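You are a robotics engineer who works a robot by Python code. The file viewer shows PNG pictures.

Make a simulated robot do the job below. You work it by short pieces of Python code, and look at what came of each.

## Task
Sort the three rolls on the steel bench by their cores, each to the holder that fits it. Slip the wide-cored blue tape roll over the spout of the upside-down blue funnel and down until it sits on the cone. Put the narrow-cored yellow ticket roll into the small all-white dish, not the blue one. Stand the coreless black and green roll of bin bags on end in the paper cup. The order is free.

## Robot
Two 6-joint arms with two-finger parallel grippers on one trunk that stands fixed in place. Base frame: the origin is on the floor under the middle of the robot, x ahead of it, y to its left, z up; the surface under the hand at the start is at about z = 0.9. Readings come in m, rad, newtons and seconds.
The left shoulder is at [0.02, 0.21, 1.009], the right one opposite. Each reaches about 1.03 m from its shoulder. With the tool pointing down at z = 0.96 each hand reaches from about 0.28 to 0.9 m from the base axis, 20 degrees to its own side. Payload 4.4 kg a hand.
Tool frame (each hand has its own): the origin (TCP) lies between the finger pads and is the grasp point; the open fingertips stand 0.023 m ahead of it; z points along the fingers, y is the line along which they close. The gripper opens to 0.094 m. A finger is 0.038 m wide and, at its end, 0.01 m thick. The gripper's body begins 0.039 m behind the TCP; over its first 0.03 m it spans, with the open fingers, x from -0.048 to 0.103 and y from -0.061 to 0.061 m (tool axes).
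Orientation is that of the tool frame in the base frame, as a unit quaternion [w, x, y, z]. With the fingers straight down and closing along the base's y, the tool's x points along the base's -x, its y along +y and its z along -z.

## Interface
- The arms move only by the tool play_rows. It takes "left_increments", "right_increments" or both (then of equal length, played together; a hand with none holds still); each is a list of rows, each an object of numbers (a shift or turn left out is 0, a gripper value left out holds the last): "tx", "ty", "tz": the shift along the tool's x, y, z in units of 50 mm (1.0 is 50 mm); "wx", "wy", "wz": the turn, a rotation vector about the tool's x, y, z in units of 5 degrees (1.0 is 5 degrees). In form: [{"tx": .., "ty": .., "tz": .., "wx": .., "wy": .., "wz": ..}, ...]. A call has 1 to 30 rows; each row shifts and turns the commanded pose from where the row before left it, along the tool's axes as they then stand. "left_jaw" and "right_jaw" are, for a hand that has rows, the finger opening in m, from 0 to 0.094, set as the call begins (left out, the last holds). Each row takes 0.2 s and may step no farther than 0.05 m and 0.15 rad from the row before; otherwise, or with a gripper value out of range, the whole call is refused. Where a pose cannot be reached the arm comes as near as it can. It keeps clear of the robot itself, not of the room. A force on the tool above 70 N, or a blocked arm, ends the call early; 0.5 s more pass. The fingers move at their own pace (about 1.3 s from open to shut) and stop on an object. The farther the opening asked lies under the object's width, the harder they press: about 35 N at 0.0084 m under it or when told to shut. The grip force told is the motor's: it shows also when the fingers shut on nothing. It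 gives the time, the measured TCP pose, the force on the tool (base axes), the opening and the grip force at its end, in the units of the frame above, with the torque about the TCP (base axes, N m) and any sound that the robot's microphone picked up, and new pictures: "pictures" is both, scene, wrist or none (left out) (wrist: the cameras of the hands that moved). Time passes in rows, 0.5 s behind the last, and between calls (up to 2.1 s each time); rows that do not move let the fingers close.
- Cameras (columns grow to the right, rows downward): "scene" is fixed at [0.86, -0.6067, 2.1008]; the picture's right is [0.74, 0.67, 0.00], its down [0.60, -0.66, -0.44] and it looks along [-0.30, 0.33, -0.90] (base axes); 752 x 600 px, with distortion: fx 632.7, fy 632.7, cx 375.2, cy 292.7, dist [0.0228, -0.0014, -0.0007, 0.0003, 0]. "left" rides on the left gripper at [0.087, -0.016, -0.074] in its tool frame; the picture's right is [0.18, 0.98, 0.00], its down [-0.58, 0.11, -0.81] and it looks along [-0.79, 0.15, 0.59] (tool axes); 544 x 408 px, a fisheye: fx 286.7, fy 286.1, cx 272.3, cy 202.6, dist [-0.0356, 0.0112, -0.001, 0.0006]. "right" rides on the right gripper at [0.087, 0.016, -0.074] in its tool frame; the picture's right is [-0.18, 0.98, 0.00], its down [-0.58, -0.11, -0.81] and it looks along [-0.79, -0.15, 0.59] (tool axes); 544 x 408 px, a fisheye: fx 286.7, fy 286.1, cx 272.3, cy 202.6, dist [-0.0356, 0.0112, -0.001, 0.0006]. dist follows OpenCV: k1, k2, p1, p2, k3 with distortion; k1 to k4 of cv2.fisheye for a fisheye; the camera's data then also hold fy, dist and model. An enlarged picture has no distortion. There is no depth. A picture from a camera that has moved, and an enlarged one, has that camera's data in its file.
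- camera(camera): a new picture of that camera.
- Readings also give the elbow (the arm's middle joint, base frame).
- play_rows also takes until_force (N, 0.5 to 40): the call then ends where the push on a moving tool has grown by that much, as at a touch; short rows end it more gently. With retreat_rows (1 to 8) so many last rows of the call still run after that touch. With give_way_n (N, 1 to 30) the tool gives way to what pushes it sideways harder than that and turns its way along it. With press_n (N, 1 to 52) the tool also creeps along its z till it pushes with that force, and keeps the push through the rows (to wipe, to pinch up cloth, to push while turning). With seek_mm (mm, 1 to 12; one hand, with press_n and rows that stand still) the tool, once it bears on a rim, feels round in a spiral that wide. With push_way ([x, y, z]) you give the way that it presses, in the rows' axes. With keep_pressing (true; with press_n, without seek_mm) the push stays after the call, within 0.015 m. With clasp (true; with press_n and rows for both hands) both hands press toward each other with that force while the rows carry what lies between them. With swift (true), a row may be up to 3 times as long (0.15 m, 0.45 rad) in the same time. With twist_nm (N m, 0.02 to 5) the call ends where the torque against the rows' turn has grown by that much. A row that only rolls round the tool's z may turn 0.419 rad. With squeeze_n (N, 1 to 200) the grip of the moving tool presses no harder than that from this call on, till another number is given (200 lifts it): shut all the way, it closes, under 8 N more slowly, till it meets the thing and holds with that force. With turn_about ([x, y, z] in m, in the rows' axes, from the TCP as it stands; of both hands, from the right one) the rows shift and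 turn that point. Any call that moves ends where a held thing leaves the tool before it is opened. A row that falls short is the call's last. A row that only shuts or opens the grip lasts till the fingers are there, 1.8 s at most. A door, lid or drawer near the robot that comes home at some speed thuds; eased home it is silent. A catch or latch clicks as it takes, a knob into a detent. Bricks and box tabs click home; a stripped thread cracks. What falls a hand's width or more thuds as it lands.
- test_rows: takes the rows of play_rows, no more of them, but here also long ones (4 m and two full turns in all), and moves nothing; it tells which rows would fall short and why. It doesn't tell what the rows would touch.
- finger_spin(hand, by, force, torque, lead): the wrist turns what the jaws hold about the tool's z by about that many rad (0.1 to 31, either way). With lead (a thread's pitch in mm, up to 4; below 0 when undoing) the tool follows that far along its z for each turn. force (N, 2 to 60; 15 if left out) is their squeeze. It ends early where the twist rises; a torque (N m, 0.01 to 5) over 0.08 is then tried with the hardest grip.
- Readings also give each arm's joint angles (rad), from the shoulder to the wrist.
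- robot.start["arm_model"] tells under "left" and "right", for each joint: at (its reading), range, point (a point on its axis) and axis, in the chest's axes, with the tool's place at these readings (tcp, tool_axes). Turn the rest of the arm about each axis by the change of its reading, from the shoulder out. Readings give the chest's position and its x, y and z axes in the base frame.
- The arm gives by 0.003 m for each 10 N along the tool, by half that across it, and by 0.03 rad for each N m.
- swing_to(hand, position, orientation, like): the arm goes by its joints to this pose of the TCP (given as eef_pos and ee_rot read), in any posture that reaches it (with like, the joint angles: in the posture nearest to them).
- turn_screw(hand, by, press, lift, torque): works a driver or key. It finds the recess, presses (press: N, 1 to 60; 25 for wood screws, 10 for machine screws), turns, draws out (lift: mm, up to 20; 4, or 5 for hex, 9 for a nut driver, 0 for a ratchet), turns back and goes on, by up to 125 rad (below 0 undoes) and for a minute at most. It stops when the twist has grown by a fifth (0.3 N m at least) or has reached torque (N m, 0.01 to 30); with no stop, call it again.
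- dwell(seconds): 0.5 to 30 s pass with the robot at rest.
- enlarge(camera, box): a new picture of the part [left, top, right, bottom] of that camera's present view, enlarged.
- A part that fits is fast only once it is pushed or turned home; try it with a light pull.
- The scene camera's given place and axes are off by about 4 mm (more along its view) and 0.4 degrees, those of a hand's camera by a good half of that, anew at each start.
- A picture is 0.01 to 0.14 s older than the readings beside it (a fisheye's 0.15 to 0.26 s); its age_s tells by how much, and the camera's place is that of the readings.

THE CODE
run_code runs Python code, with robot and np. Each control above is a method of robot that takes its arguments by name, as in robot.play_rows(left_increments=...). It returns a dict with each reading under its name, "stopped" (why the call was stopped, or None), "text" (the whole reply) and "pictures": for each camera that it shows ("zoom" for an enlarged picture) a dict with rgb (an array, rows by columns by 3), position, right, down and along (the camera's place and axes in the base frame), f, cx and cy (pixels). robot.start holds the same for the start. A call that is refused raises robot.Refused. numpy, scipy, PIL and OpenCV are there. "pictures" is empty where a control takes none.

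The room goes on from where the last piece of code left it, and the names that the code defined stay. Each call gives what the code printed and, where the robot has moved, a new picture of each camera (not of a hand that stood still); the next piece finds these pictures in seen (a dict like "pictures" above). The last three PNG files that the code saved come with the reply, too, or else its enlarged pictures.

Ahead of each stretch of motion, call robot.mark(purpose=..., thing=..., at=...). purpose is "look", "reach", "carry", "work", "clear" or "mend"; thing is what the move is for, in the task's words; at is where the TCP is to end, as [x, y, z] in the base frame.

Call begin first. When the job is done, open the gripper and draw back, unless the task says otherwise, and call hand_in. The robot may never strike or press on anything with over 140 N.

Request:
begin()

```text
The code runs in /workdir/runs/start0.
t: 0.0
left_eef_pos: [0.5241, -0.0754, 1.2724]
left_ee_rot: [0.0, 0.231, 0.973, 0.0]
left_ft_force: [-0.2, 0.9, 0.3]
left_torque: [-0.02, 0.02, -0.01]
left_grip_width: 0.0941
left_grip_force: 0.1
left_joint angles: [-0.799, 0.559, 0.0, 1.323, -0.243, 1.517, 0.377]
left_elbow: [0.2184, 0.1485, 1.4327]
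right_eef_pos: [0.4716, -0.5361, 1.3193]
right_ee_rot: [0.001, 0.23, 0.973, 0.0]
right_ft_force: [-0.4, 0.4, 0.1]
right_torque: [0.02, -0.01, 0.02]
right_grip_width: 0.0939
right_grip_force: 0.1
right_joint angles: [0.159, 0.145, 0.0, 1.297, -0.346, 1.637, 0.272]
right_elbow: [0.1273, -0.3829, 1.4313]
chest position: [0.0004, 0.0009, 1.0078]
chest axes: [[1.0, 0.0, 0.0], [0.0, 1.0, 0.0], [0.0, 0.0, 1.0]]
at 0 s; pictures: scene, right, left
```

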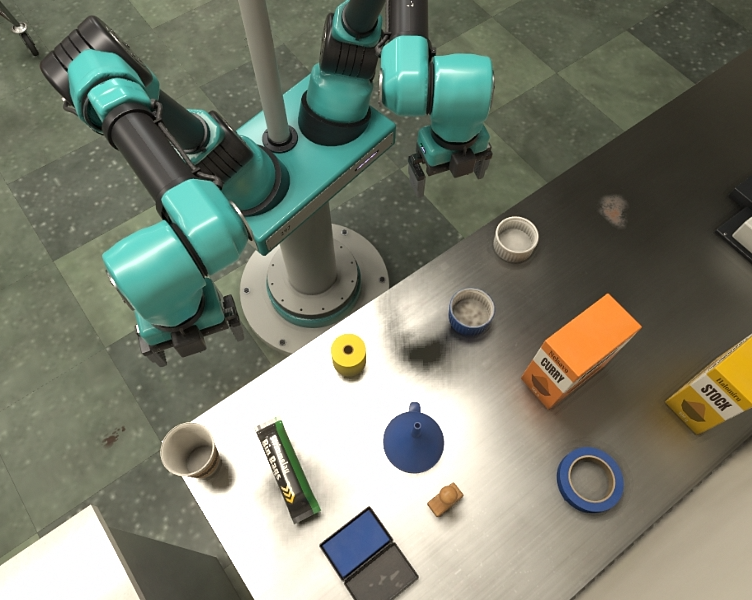

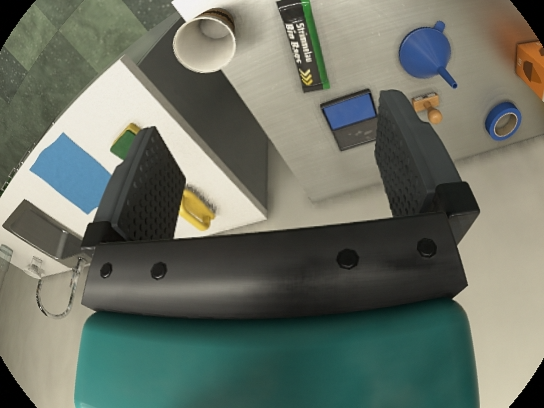

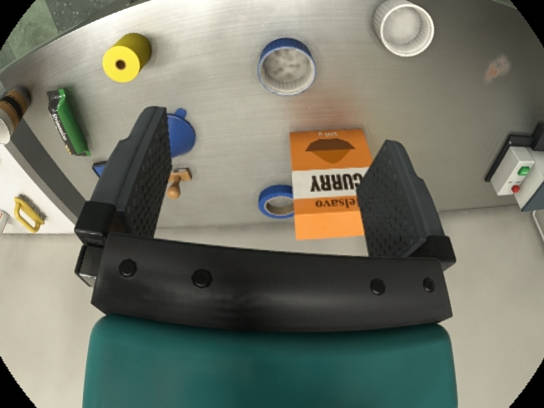

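```python
import json
print(robot.start.keys())
for k,v in robot.start.items():
    if k not in ('pictures',): print(k, v)
for c,p in robot.start['pictures'].items():
    print(c,{k:(v if k!='rgb' else v.shape) for k,v in p.items()})
from PIL import Image
Z={}
def zoom(name,cam,box):
    r=robot.enlarge(camera=cam,box=box)
    p=r['pictures']['zoom']; Z[name]=p
    Image.fromarray(p['rgb']).save(f'{name}.png')
    print(name,{k:(v if k!='rgb' else v.shape) for k,v in p.items()})
    return p
zoom('s_cup','scene',[145,400,345,560])
zoom('s_fun','scene',[310,320,490,490])
zoom('s_dish','scene',[430,200,570,350])
```

```text
dict_keys(['stopped', 'text', 't', 'left_eef_pos', 'left_ee_rot', 'left_ft_force', 'left_torque', 'left_grip_width', 'left_grip_force', 'left_joint angles', 'left_elbow', 'right_eef_pos', 'right_ee_rot', 'right_ft_force', 'right_torque', 'right_grip_width', 'right_grip_force', 'right_joint angles', 'right_elbow', 'chest position', 'chest axes', 'pictures', 'arm_model'])
stopped None
text t: 0.0
left_eef_pos: [0.5241, -0.0754, 1.2724]
left_ee_rot: [0.0, 0.231, 0.973, 0.0]
left_ft_force: [-0.2, 0.9, 0.3]
left_torque: [-0.02, 0.02, -0.01]
left_grip_width: 0.0941
left_grip_force: 0.1
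left_joint angles: [-0.799, 0.559, 0.0, 1.323, -0.243, 1.517, 0.377]
left_elbow: [0.2184, 0.1485, 1.4327]
right_eef_pos: [0.4716, -0.5361, 1.3193]
right_ee_rot: [0.001, 0.23, 0.973, 0.0]
right_ft_force: [-0.4, 0.4, 0.1]
right_torque: [0.02, -0.01, 0.02]
right_grip_width: 0.0939
right_grip_force: 0.1
right_joint angles: [0.159, 0.145, 0.0, 1.297, -0.346, 1.637, 0.272]
right_elbow: [0.1273, -0.3829, 1.4313]
chest position: [0.0004, 0.0009, 1.0078]
chest axes: [[1.0, 0.0, 0.0], [0.0, 1.0, 0.0], [0.0, 0.0, 1.0]]
t 0.0
left_eef_pos [0.5241, -0.0754, 1.2724]
left_ee_rot [0.0, 0.231, 0.973, 0.0]
left_ft_force [-0.2, 0.9, 0.3]
left_torque [-0.02, 0.02, -0.01]
left_grip_width 0.0941
left_grip_force 0.1
left_joint angles [-0.799, 0.559, 0.0, 1.323, -0.243, 1.517, 0.377]
left_elbow [0.2184, 0.1485, 1.4327]
right_eef_pos [0.4716, -0.5361, 1.3193]
right_ee_rot [0.001, 0.23, 0.973, 0.0]
right_ft_force [-0.4, 0.4, 0.1]
right_torque [0.02, -0.01, 0.02]
right_grip_width 0.0939
right_grip_force 0.1
right_joint angles [0.159, 0.145, 0.0, 1.297, -0.346, 1.637, 0.272]
right_elbow [0.1273, -0.3829, 1.4313]
chest position [0.0004, 0.0009, 1.0078]
chest axes [[1.0, 0.0, 0.0], [0.0, 1.0, 0.0], [0.0, 0.0, 1.0]]
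arm_model {'left': {'at': [-0.79866, 0.55885, 0.0, 1.32366, -0.2419, 1.51652, 0.37769], 'range': [[-2.25147, 2.25147], [-1.46608, 2.05949], [0.0, 0.0], [0.03491, 2.56563], [-2.86234, 2.86234], [-2.00713, 2.00713], [-3.00197, 3.00197]], 'point': [[0.02, 0.1484, -0.1677], [0.02, 0.2096, 0.0], [0.0719, 0.2004, 0.13], [0.2172, 0.1479, 0.4215], [0.3047, 0.0644, 0.4548], [0.5247, -0.0765, 0.4411], [0.5247, -0.0765, 0.3711]], 'axis': [[0.0, 0.3429, 0.9394], [0.7165, 0.6553, -0.2392], [0.0, 0.0, 0.0], [0.7165, 0.6553, -0.2392], [-0.664, 0.7457, 0.0542], [0.7469, 0.665, 0.0], [0.0, 0.0001, 1.0]], 'slides': [False, False, False, False, False, False, False], 'tcp': [0.5247, -0.0765, 0.2641], 'tool_axes': [[-0.8936, 0.449, 0.0], [0.449, 0.8936, 0.0], [0.0, -0.0001, -1.0]]}, 'right': {'at': [0.15882, 0.14504, 0.0, 1.2973, -0.34645, 1.63677, 0.27297], 'range': [[-2.25147, 2.25147], [-1.46608, 2.05949], [0.0, 0.0], [0.03491, 2.56563], [-2.86234, 2.86234], [-2.00713, 2.00713], [-3.00197, 3.00197]], 'point': [[0.02, -0.1484, -0.1677], [0.02, -0.2096, 0.0], [0.04, -0.2602, 0.1293], [0.1268, -0.3823, 0.4232], [0.2377, -0.4182, 0.4696], [0.4708, -0.5357, 0.4864], [0.4708, -0.5357, 0.4164]], 'axis': [[0.0, 0.3429, -0.9394], [0.1582, 0.9275, 0.3386], [0.0, 0.0, 0.0], [0.1582, 0.9275, 0.3386], [0.9793, -0.1914, 0.0665], [0.1918, 0.9814, -0.0002], [0.0005, -0.0003, -1.0]], 'slides': [False, False, False, False, False, False, False], 'tcp': [0.4709, -0.5357, 0.3094], 'tool_axes': [[-0.8934, 0.4493, -0.0006], [0.4493, 0.8934, 0.0], [0.0005, -0.0003, -1.0]]}}
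scene {'position': array([ 0.86  , -0.6067,  2.1008]), 'right': array([0.7382, 0.6746, 0.    ]), 'down': array([ 0.6047, -0.6618, -0.4432]), 'along': array([-0.2989,  0.3271, -0.8964]), 'f': 632.7, 'cx': 375.2, 'cy': 292.7, 'fy': 632.7, 'dist': array([ 0.0228, -0.0014, -0.0007,  0.0003,  0.    ]), 'model': 'radial', 'age_s': 0.026, 'rgb': (600, 752, 3)}
right {'position': array([ 0.4003, -0.483 ,  1.391 ]), 'right': array([ 6.066e-01,  7.950e-01, -2.000e-04]), 'down': array([ 0.4694, -0.358 ,  0.8072]), 'along': array([ 0.6415, -0.4898, -0.5903]), 'f': 286.7, 'cx': 272.3, 'cy': 202.6, 'fy': 286.1, 'dist': array([-0.0356,  0.0112, -0.001 ,  0.0006]), 'model': 'fisheye', 'age_s': 0.206, 'rgb': (408, 544, 3)}
left {'position': array([ 0.4391, -0.0511,  1.3465]), 'right': array([ 0.278 ,  0.9606, -0.0011]), 'down': array([ 0.5689, -0.1637,  0.806 ]), 'along': array([ 0.774 , -0.2247, -0.592 ]), 'f': 286.7, 'cx': 272.3, 'cy': 202.6, 'fy': 286.1, 'dist': array([-0.0356,  0.0112, -0.001 ,  0.0006]), 'model': 'fisheye', 'age_s': 0.178, 'rgb': (408, 544, 3)}
s_cup {'position': array([ 0.86  , -0.6067,  2.1008]), 'right': array([0.7382, 0.6746, 0.    ]), 'down': array([ 0.6047, -0.6618, -0.4432]), 'along': array([-0.2989,  0.3271, -0.8964]), 'f': 2376.8, 'cx': 863.7, 'cy': -402.2, 'age_s': 0.026, 'rgb': (599, 752, 3)}
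s_fun {'position': array([ 0.86  , -0.6067,  2.1008]), 'right': array([0.7382, 0.6746, 0.    ]), 'down': array([ 0.6047, -0.6618, -0.4432]), 'along': array([-0.2989,  0.3271, -0.8964]), 'f': 2233.9, 'cx': 288.5, 'cy': -96.5, 'age_s': 0.026, 'rgb': (599, 752, 3)}
s_dish {'position': array([ 0.86  , -0.6067,  2.1008]), 'right': array([0.7382, 0.6746, 0.    ]), 'down': array([ 0.6047, -0.6618, -0.4432]), 'along': array([-0.2989,  0.3271, -0.8964]), 'f': 2527.9, 'cx': -121.7, 'cy': 370.0, 'age_s': 0.026, 'rgb': (599, 752, 3)}
at 0 s; pictures: s_cup.png, s_fun.png, s_dish.png
```

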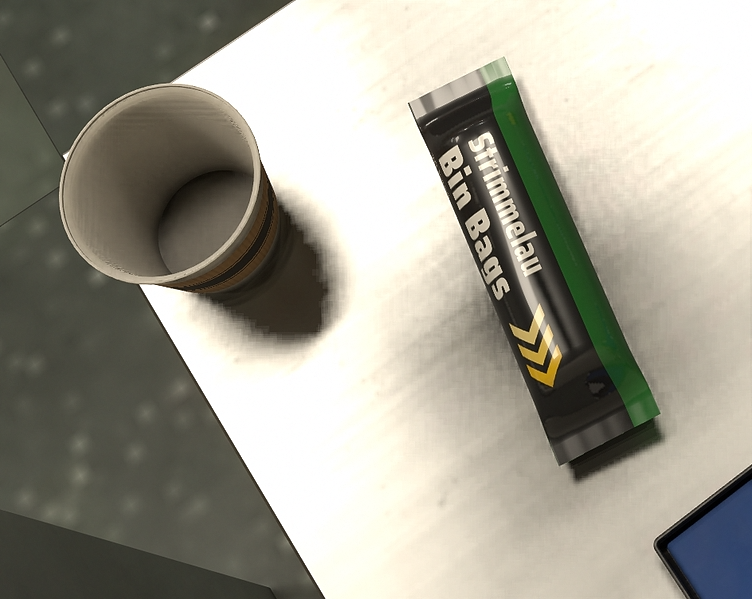

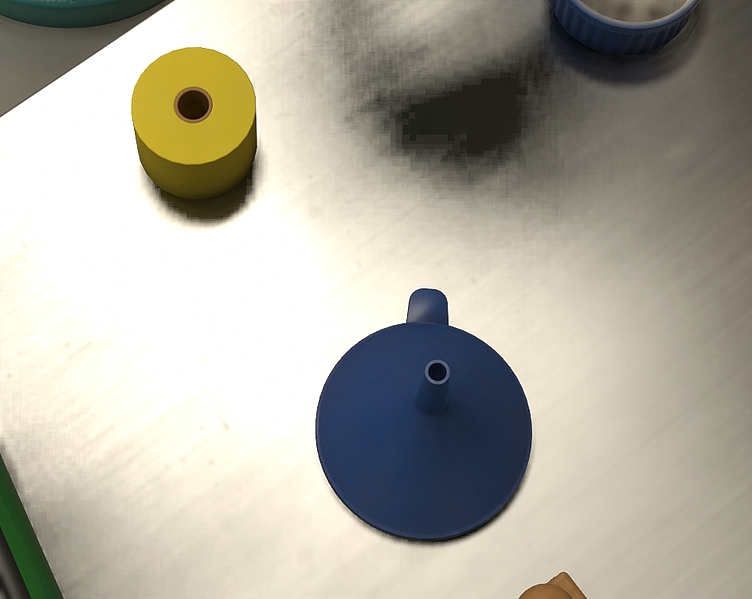

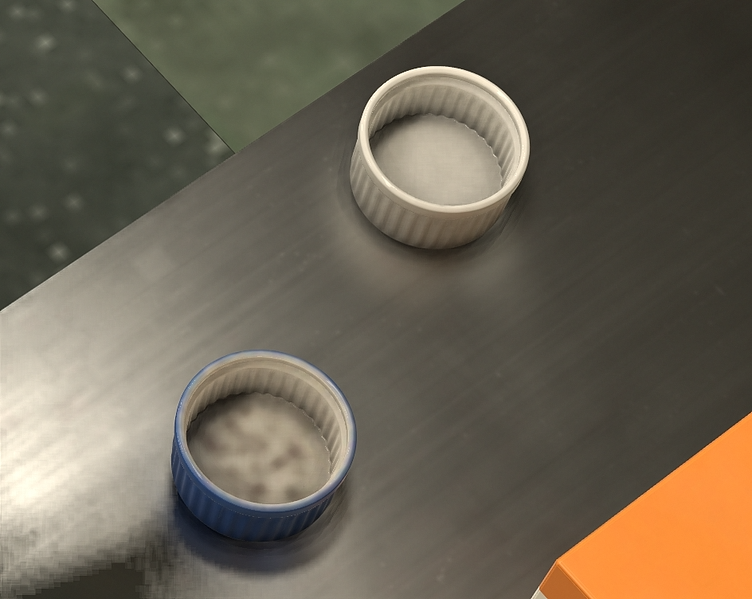

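```python
zoom('s_tape','scene',[530,425,650,535])
zoom('r_cup','right',[160,0,350,130])
zoom('r_fun','right',[385,10,544,150])
```

```text
s_tape {'position': array([ 0.86  , -0.6067,  2.1008]), 'right': array([0.7382, 0.6746, 0.    ]), 'down': array([ 0.6047, -0.6618, -0.4432]), 'along': array([-0.2989,  0.3271, -0.8964]), 'f': 3456.4, 'cx': -791.7, 'cy': -719.5, 'age_s': 0.026, 'rgb': (599, 752, 3)}
r_cup {'position': array([ 0.4003, -0.483 ,  1.391 ]), 'right': array([ 6.066e-01,  7.950e-01, -2.000e-04]), 'down': array([ 0.4694, -0.358 ,  0.8072]), 'along': array([ 0.6415, -0.4898, -0.5903]), 'f': 624.0, 'cx': 326.8, 'cy': 648.5, 'age_s': 0.206, 'rgb': (544, 544, 3)}
r_fun {'position': array([ 0.4003, -0.483 ,  1.391 ]), 'right': array([ 6.066e-01,  7.950e-01, -2.000e-04]), 'down': array([ 0.4694, -0.358 ,  0.8072]), 'along': array([ 0.6415, -0.4898, -0.5903]), 'f': 279.5, 'cx': -55.4, 'cy': 599.0, 'age_s': 0.206, 'rgb': (544, 544, 3)}
at 0 s; pictures: s_tape.png, r_cup.png, r_fun.png
```

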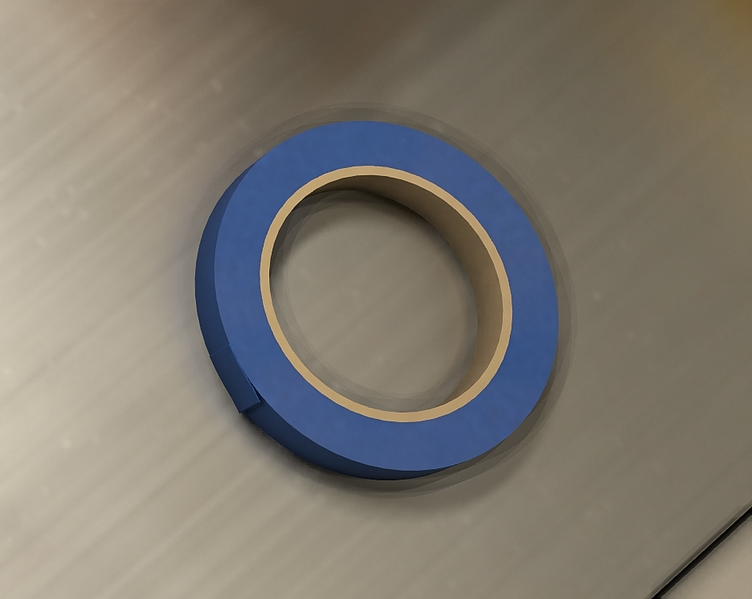

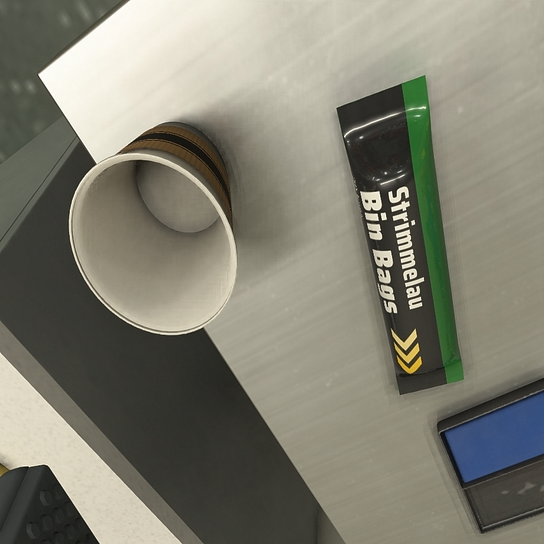

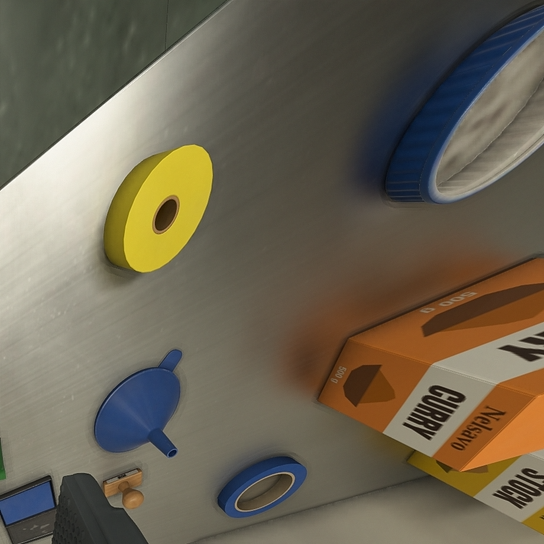

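```python
zoom('l_yel','left',[30,20,200,170])
zoom('l_dish','left',[340,0,470,90])
zoom('l_tape','left',[230,120,390,250])
```

```text
l_yel {'position': array([ 0.4391, -0.0511,  1.3465]), 'right': array([ 0.278 ,  0.9606, -0.0011]), 'down': array([ 0.5689, -0.1637,  0.806 ]), 'along': array([ 0.774 , -0.2247, -0.592 ]), 'f': 430.3, 'cx': 655.6, 'cy': 544.6, 'age_s': 0.178, 'rgb': (544, 544, 3)}
l_dish {'position': array([ 0.4391, -0.0511,  1.3465]), 'right': array([ 0.278 ,  0.9606, -0.0011]), 'down': array([ 0.5689, -0.1637,  0.806 ]), 'along': array([ 0.774 , -0.2247, -0.592 ]), 'f': 629.4, 'cx': -161.6, 'cy': 768.3, 'age_s': 0.178, 'rgb': (544, 544, 3)}
l_tape {'position': array([ 0.4391, -0.0511,  1.3465]), 'right': array([ 0.278 ,  0.9606, -0.0011]), 'down': array([ 0.5689, -0.1637,  0.806 ]), 'along': array([ 0.774 , -0.2247, -0.592 ]), 'f': 896.2, 'cx': 137.3, 'cy': 334.7, 'age_s': 0.178, 'rgb': (544, 544, 3)}
at 0 s; pictures: l_yel.png, l_dish.png, l_tape.png
```

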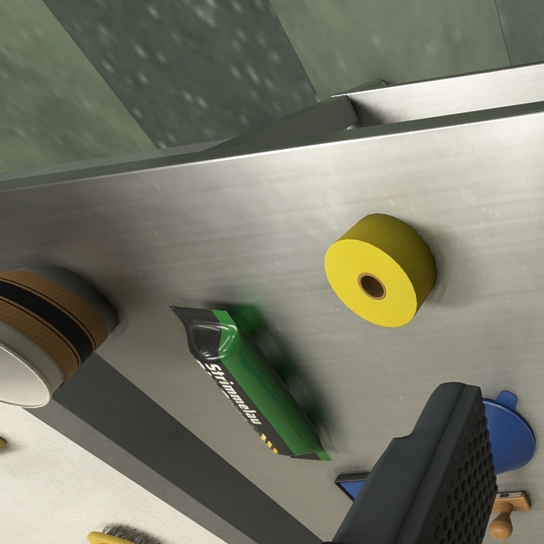

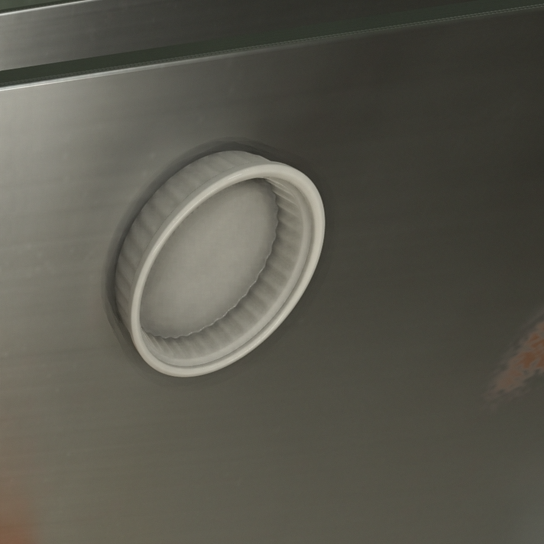

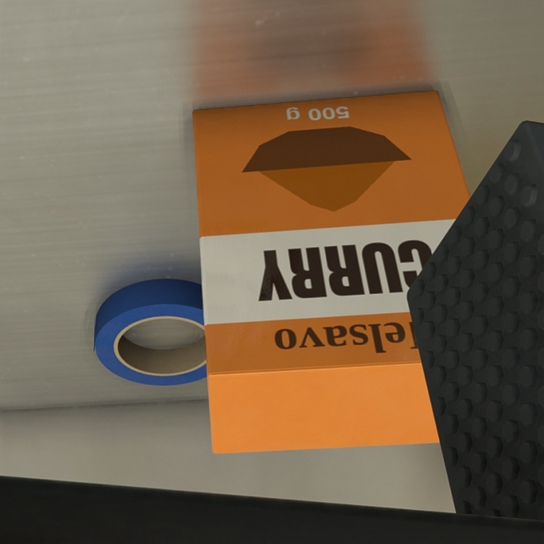

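```python
import cv2
from scipy.spatial.transform import Rotation as Rot
from scipy.optimize import least_squares
def camR(p):
    M=np.array([p['right'],p['down'],p['along']],float).T
    u,s,vt=np.linalg.svd(M); return u@vt
def ray(p,u,v):
    f=p['f']; fy=p.get('fy',f)
    K=np.array([[f,0,p['cx']],[0,fy,p['cy']],[0,0,1.]])
    if p.get('model')=='fisheye':
        xd=(u-p['cx'])/f; yd=(v-p['cy'])/fy; rd=np.hypot(xd,yd); k=p['dist']; th=rd
        for i in range(20):
            th=rd/(1+k[0]*th**2+k[1]*th**4+k[2]*th**6+k[3]*th**8)
        d=np.array([np.sin(th)*xd/rd,np.sin(th)*yd/rd,np.cos(th)])
    elif p.get('model')=='radial':
        q=cv2.undistortPoints(np.array([[[u,v]]],float),K,np.array(p['dist']))[0,0]; d=np.array([q[0],q[1],1])
    else: d=np.array([(u-p['cx'])/f,(v-p['cy'])/fy,1])
    d=camR(p)@d
    return np.array(p['position'],float),d/np.linalg.norm(d)
def proj(p,X):
    X=np.atleast_2d(X); c=(X-p['position'])@camR(p)
    f=p['f']; fy=p.get('fy',f)
    if p.get('model')=='fisheye':
        r=np.hypot(c[:,0],c[:,1]); th=np.arctan2(r,c[:,2]); k=p['dist']
        rd=th*(1+k[0]*th**2+k[1]*th**4+k[2]*th**6+k[3]*th**8)
        x=c[:,0]/r*rd; y=c[:,1]/r*rd
    else:
        x=c[:,0]/c[:,2]; y=c[:,1]/c[:,2]
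        if p.get('model')=='radial':
            k1,k2,p1,p2,k3=p['dist']; r2=x*x+y*y; s=1+k1*r2+k2*r2**2+k3*r2**3
            x,y=x*s+2*p1*x*y+p2*(r2+2*x*x), y*s+p1*(r2+2*y*y)+2*p2*x*y
    return np.stack([x*f+p['cx'],y*fy+p['cy']],1)
def onz(p,u,v,z):
    o,d=ray(p,u,v); return o+d*(z-o[2])/d[2]
def tri(*obs):
    A=np.zeros((3,3)); b=np.zeros(3); rs=[ray(*o) for o in obs]
    for o,d in rs:
        M=np.eye(3)-np.outer(d,d); A+=M; b+=M@o
    X=np.linalg.solve(A,b)
    return X.round(4),[round(float(np.linalg.norm(np.cross(X-o,d))),4) for o,d in rs]
np.set_printoptions(precision=4,suppress=True)
print('yellow top',tri((Z['s_fun'],193.5,104),(Z['r_fun'],166,214),(Z['l_yel'],372,286)))
print('yellow top s,l',tri((Z['s_fun'],193.5,104),(Z['l_yel'],372,286)))
print('yellow top r,l',tri((Z['r_fun'],166,214),(Z['l_yel'],372,286)))
print('spout',tri((Z['s_fun'],437,372),(Z['r_fun'],171.5,452.5)))
print('bag c1',tri((Z['s_cup'],408,103),(Z['r_cup'],336,107),(Z['l_yel'],169,306)))
print('bag c2',tri((Z['s_cup'],505,57),(Z['r_cup'],425,75),(Z['l_yel'],226,310)))
print('bag c3',tri((Z['s_cup'],660,414),(Z['r_cup'],464,380),(Z['l_yel'],331,460)))
print('bag c4',tri((Z['s_cup'],560,465),(Z['r_cup'],400,394)))
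print('corner',tri((Z['s_cup'],63,156),(Z['r_cup'],38,74)))
print('ink',tri((Z['s_cup'],654,544),(Z['r_cup'],437,422),(Z['l_yel'],335,480)))
def fitcirc(views,x0):
    # views: [(pic,[pts])]; horizontal circle x,y,z,r
    def res(x):
        out=[]
        for p,pts in views:
            for u,v in pts:
                P=onz(p,u,v,x[2]); out.append(np.hypot(P[0]-x[0],P[1]-x[1])-x[3])
        return out
    s=least_squares(res,x0); return s.x, np.abs(s.fun).max()
print('cup',fitcirc([(Z['s_cup'],[(59,195),(165,84),(260,165),(150,283),(97,112),(231,106),(235,238),(88,263)]),(Z['r_cup'],[(69,222),(135,153),(237,264),(175,336),(91,291),(218,201),(219,313),(92,169)])],[.4,-.6,1,.04]))
print('dish',fitcirc([(Z['s_dish'],[(358,133),(437,66),(529,147),(450,212),(500,85),(382,84),(383,188),(508,193)]),(Z['l_dish'],[(131,315),(183,377),(325,225),(272,162),(192,201),(283,318)])],[.4,.1,.95,.04]))
print('tape out',fitcirc([(Z['s_tape'],[(214,275),(362,121),(558,320),(410,470),(260,159),(505,188),(515,430),(270,410)]),(Z['r_fun'],[(225,509),(243,518),(307,473),(292,464),(256,476),(283,502)])],[.4,.1,.95,.04]))
print('tape in',fitcirc([(Z['s_tape'],[(260,280),(372,166),(512,315),(400,422)]),(Z['r_fun'],[(235,506),(247,512),(294,478),(284,472)]),(Z['l_tape'],[(114,345),(165,316),(160,376)])],[.4,.1,.95,.04]))
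```

```text
yellow top (array([ 0.5242, -0.3201,  0.963 ]), [0.0039, 0.0052, 0.0036])
yellow top s,l (array([ 0.5264, -0.3177,  0.969 ]), [0.0001, 0.0001])
yellow top r,l (array([ 0.5245, -0.3227,  0.9606]), [0.0038, 0.0038])
spout (array([ 0.7259, -0.3546,  1.0197]), [0.0026, 0.0026])
bag c1 (array([ 0.4919, -0.5409,  0.9299]), [0.0018, 0.005, 0.0051])
bag c2 (array([ 0.5102, -0.4929,  0.9301]), [0.0024, 0.0048, 0.0041])
bag c3 (array([ 0.6873, -0.561 ,  0.9283]), [0.0014, 0.004, 0.0037])
bag c4 (array([ 0.6669, -0.609 ,  0.9217]), [0.0019, 0.0019])
corner (array([ 0.3752, -0.6737,  0.9071]), [0.0011, 0.0011])
ink (array([ 0.7229, -0.6025,  0.9131]), [0.0007, 0.0081, 0.0077])
cup (array([ 0.4611, -0.6458,  1.0171,  0.0448]), np.float64(0.0019225972532350977))
dish (array([0.6044, 0.1129, 0.9515, 0.0452]), np.float64(0.0069837536177018295))
tape out (array([ 1.0092, -0.1902,  0.9196,  0.0568]), np.float64(0.0021913145774498446))
tape in (array([-524.0474, -589.1893,    0.9239,  789.046 ]), np.float64(0.0461846970293891))
at 0 s; pictures: none, as the robot has not moved
```

```python
zoom('s_gripR','scene',[110,260,260,380])
zoom('s_gripL','scene',[390,100,510,210])
p=robot.camera(camera='right')['pictures']['right']
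Image.fromarray(p['rgb']).resize((1632,1224),Image.LANCZOS).save('rbig.png')
```

```text
s_gripR {'position': array([ 0.86  , -0.6067,  2.1008]), 'right': array([0.7382, 0.6746, 0.    ]), 'down': array([ 0.6047, -0.6618, -0.4432]), 'along': array([-0.2989,  0.3271, -0.8964]), 'f': 3162.5, 'cx': 1324.0, 'cy': 163.0, 'age_s': 0.026, 'rgb': (599, 752, 3)}
s_gripL {'position': array([ 0.86  , -0.6067,  2.1008]), 'right': array([0.7382, 0.6746, 0.    ]), 'down': array([ 0.6047, -0.6618, -0.4432]), 'along': array([-0.2989,  0.3271, -0.8964]), 'f': 3456.4, 'cx': -31.9, 'cy': 1049.8, 'age_s': 0.026, 'rgb': (599, 752, 3)}
at 0 s; pictures: s_gripR.png, s_gripL.png, rbig.png
```

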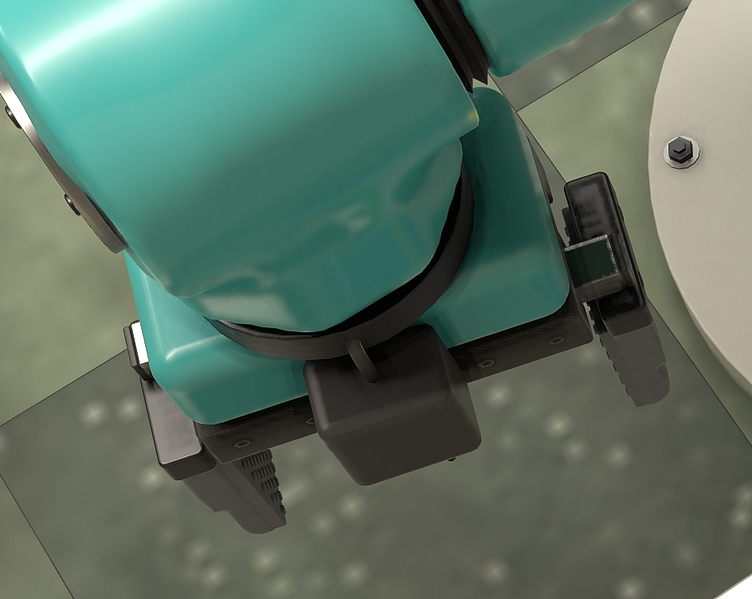

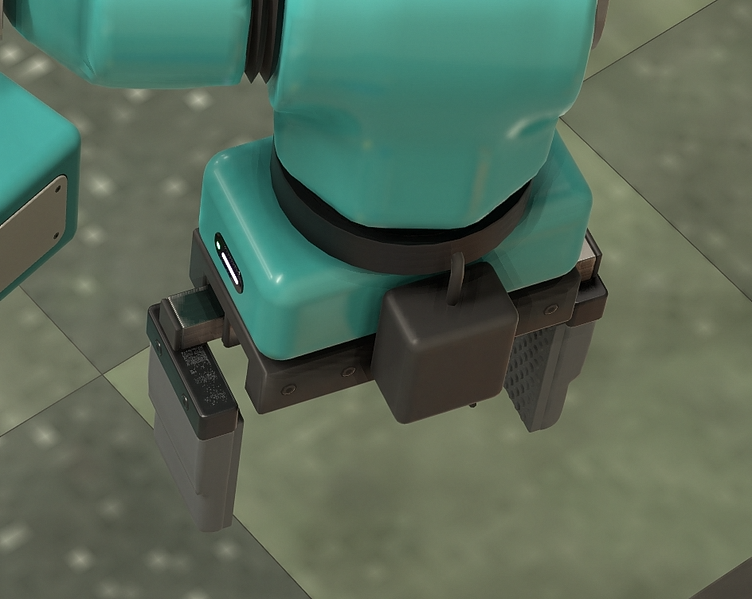

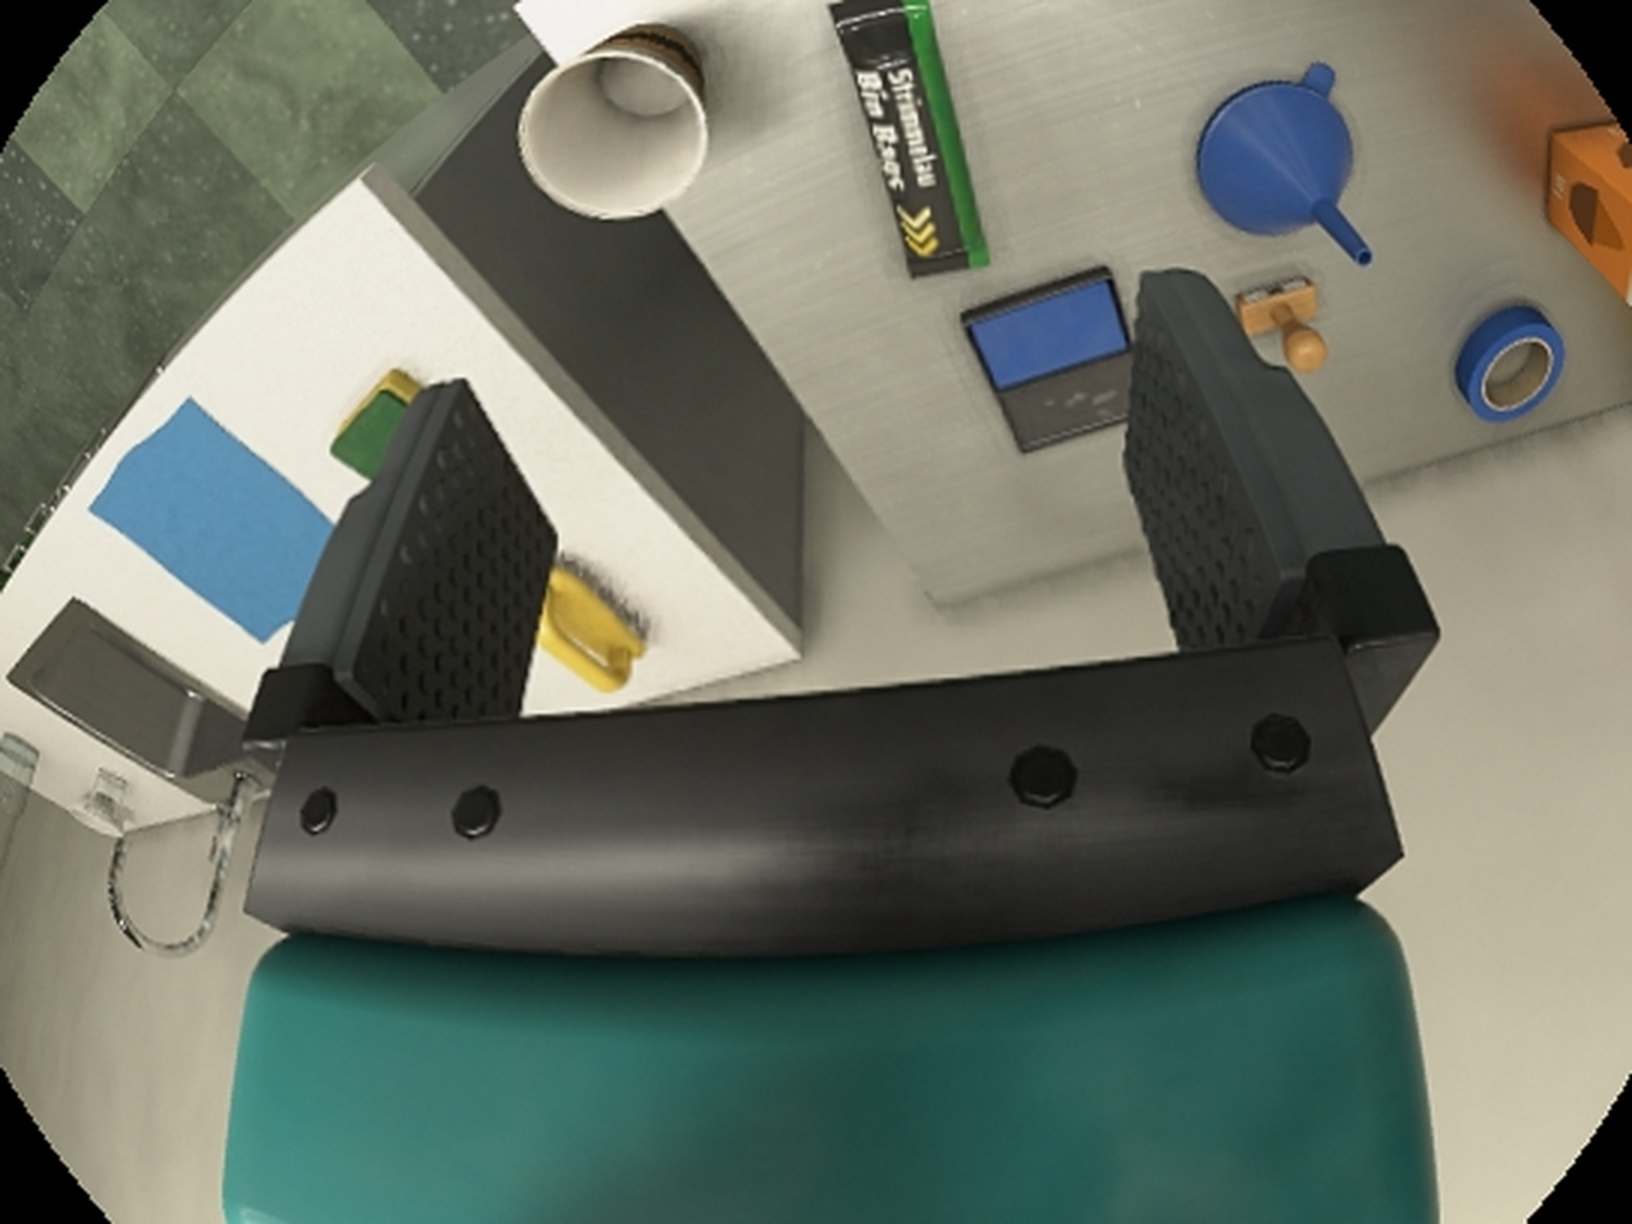

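```python
def q2R(q): return Rot.from_quat([q[1],q[2],q[3],q[0]]).as_matrix()
def R2q(R):
    q=Rot.from_matrix(R).as_quat(); return [float(q[3]),float(q[0]),float(q[1]),float(q[2])]
S=robot.start
Rr=q2R(S['right_ee_rot']); Pr=np.array(S['right_eef_pos'])
def totool(p,u,v,ax,val,R=Rr,P=Pr):
    o,d=ray(p,u,v); o=R.T@(o-P); d=R.T@d
    return o+d*(val-o[ax])/d[ax]
for u,v in [(465,380),(557,535),(520,720),(350,680)]: print(totool(p,(u-1)/3,(v-1)/3,1,-0.047))
for u,v in [(1143,272),(1125,455),(1178,650),(1280,580)]: print(totool(p,(u-1)/3,(v-1)/3,1,0.047))
print('rail',[totool(p,(u-1)/3,(v-1)/3,2,-0.039) for u,v in [(290,730),(1335,635)]])
Rl=q2R(S['left_ee_rot']); Pl=np.array(S['left_eef_pos'])
print('box',[totool(Z['s_gripL'],u,v,2,-0.039,Rl,Pl) for u,v in [(405,423),(500,395),(262,414),(572,318)]])
AM=S['arm_model']; CH=np.array([0,0,1.009])
def fk(hand,q,links=False):
    m=AM[hand]; R=np.eye(3); t=np.zeros(3); pts=[]
    for i in range(7):
        a=np.array(m['axis'][i]); pt=np.array(m['point'][i])
        pts.append(R@pt+t+CH)
        if np.linalg.norm(a)<.5: continue
        Ri=Rot.from_rotvec(a/np.linalg.norm(a)*(q[i]-m['at'][i])).as_matrix()
        t=t+R@(pt-Ri@pt); R=R@Ri
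    P=R@np.array(m['tcp'])+t+CH; T=R@np.array(m['tool_axes']).T
    return (P,T,pts) if links else (P,T)
print(fk('right',S['right_joint angles']),Rr)
IDX=[0,1,3,4,5,6]
def ik(hand,P,R,q0):
    rg=np.array(AM[hand]['range'])[IDX]
    def full(x): q=np.zeros(7); q[IDX]=x; return q
    def res(x):
        p,T=fk(hand,full(x)); return np.r_[p-P,0.2*Rot.from_matrix(T@R.T).as_rotvec()]
    x0=np.clip(np.array(q0)[IDX],rg[:,0]+1e-4,rg[:,1]-1e-4)
    s=least_squares(res,x0,bounds=(rg[:,0],rg[:,1]))
    return full(s.x),np.linalg.norm(s.fun)
for e in [0.035,0.1,0.2,0.3,0.4,0.5,0.6]:
    q=np.array([0,0.5,0,e,0,0,0]); P,T,pts=fk('right',q,True); print(e,np.linalg.norm(pts[5]-pts[1]),np.linalg.norm(P-pts[5]))
sc=S['pictures']['scene']
print('curry top',[onz(sc,u,v,1.09) for u,v in [(608,294),(641,327),(575,381),(545,341)]])
print('curry base',[onz(sc,u,v,0.905) for u,v in [(522,378),(549,410)]])
print('stock base',[onz(sc,u,v,0.905) for u,v in [(667,402),(697,435)]])
print('stamp',onz(sc,445,502,0.92),'ink',[onz(sc,u,v,0.915) for u,v in [(320,545),(370,507),(418,575)]])
print('bench',[onz(sc,u,v,0.905) for u,v in [(162,441),(254,600),(400,283),(752,65),(572,600),(752,440)]])
print('curry corner top',tri((sc,545,341),(Z['l_tape'],209,375)),tri((sc,575,381),(Z['l_tape'],213,453)),tri((sc,522,378),(Z['l_tape'],193,110)))
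```

```text
[ 0.0275 -0.047   0.0203]
[-0.0072 -0.047   0.0203]
[-0.0085 -0.047  -0.0144]
[ 0.0275 -0.047  -0.0296]
[0.0262 0.047  0.0225]
[-0.0098  0.047   0.0246]
[-0.0128  0.047  -0.0109]
[ 0.0252  0.047  -0.028 ]
rail [array([ 0.0332, -0.0476, -0.039 ]), array([ 0.0325,  0.0465, -0.039 ])]
box [array([-0.0349, -0.0007, -0.039 ]), array([-0.0356,  0.0282, -0.039 ]), array([-0.0178, -0.0368, -0.039 ]), array([-0.0184,  0.0587, -0.039 ])]
(array([ 0.4708, -0.5357,  1.3185]), array([[-0.8937,  0.4487,  0.0006],
       [ 0.4487,  0.8937,  0.0001],
       [-0.0005,  0.0004, -1.    ]])) [[-0.8942  0.4477  0.0019]
 [ 0.4477  0.8942 -0.0005]
 [-0.0019  0.0005 -1.    ]]
0.035 0.8422985684161932 0.17700003164657696
0.1 0.8440523274936901 0.1770000316465771
0.2 0.8450444656279313 0.177000031646577
0.3 0.8439668831036824 0.17700003164657688
0.4 0.8408224363910991 0.1770000316465769
0.5 0.8356194656340212 0.1770000316465767
0.6 0.8283717868916364 0.17700003164657682
curry top [array([0.8297, 0.0388, 1.09  ]), array([0.9067, 0.0231, 1.09  ]), array([ 0.8787, -0.1347,  1.09  ]), array([ 0.8001, -0.1097,  1.09  ])]
curry base [array([ 0.8018, -0.1136,  0.905 ]), array([ 0.8786, -0.1306,  0.905 ])]
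stock base [array([1.0366, 0.0359, 0.905 ]), array([1.1112, 0.0178, 0.905 ])]
stamp [ 0.8395 -0.3996  0.92  ] ink [array([ 0.7243, -0.6009,  0.915 ]), array([ 0.746 , -0.4958,  0.915 ]), array([ 0.8812, -0.5217,  0.915 ])]
bench [array([ 0.375 , -0.6715,  0.905 ]), array([ 0.7013, -0.7373,  0.905 ]), array([ 0.4846, -0.1178,  0.905 ]), array([0.7316, 0.9462, 0.905 ]), array([ 1.0979, -0.374 ,  0.905 ]), array([1.1909, 0.0785, 0.905 ])]
curry corner top (array([ 0.8003, -0.1179,  1.1033]), [0.0016, 0.0016]) (array([ 0.8795, -0.1367,  1.0998]), [0.0025, 0.0025]) (array([ 0.8003, -0.1173,  0.9072]), [0.0031, 0.0031])
at 0 s; pictures: none, as the robot has not moved
```

```python
pl=robot.camera(camera='left')['pictures']['left']
def overlay(p,lines,name,scale=1,col=(255,0,0)):
    im=cv2.resize(np.ascontiguousarray(p['rgb']),None,fx=scale,fy=scale,interpolation=cv2.INTER_CUBIC)
    for L in lines:
        L=np.atleast_2d(L)
        if len(L)>1:
            D=np.concatenate([np.linspace(L[i],L[i+1],8) for i in range(len(L)-1)])
            uv=(proj(p,D)+.5)*scale-.5
            cv2.polylines(im,[np.round(uv*16).astype(np.int32)],False,col,1,cv2.LINE_AA,4)
        else:
            uv=(proj(p,L)[0]+.5)*scale-.5; cv2.drawMarker(im,tuple(int(round(a)) for a in uv),col,cv2.MARKER_CROSS,9,1)
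    Image.fromarray(im).save(name)
def pads(P,R,w):
    out=[]
    for s in (-1,1):
        L=np.array([[-.019,s*w/2,-.03],[-.019,s*w/2,.023],[.019,s*w/2,.023],[.019,s*w/2,-.03]])
        out.append(L@R.T+P)
    return out
overlay(pl,pads(Pl,Rl,.094),'o1.png',2)
overlay(Z['s_gripL'],pads(Pl,Rl,.094),'o2.png')
overlay(Z['s_gripR'],pads(Pr,Rr,.094),'o3.png')
```

```text
at 0 s; pictures: o1.png, o2.png, o3.png
```

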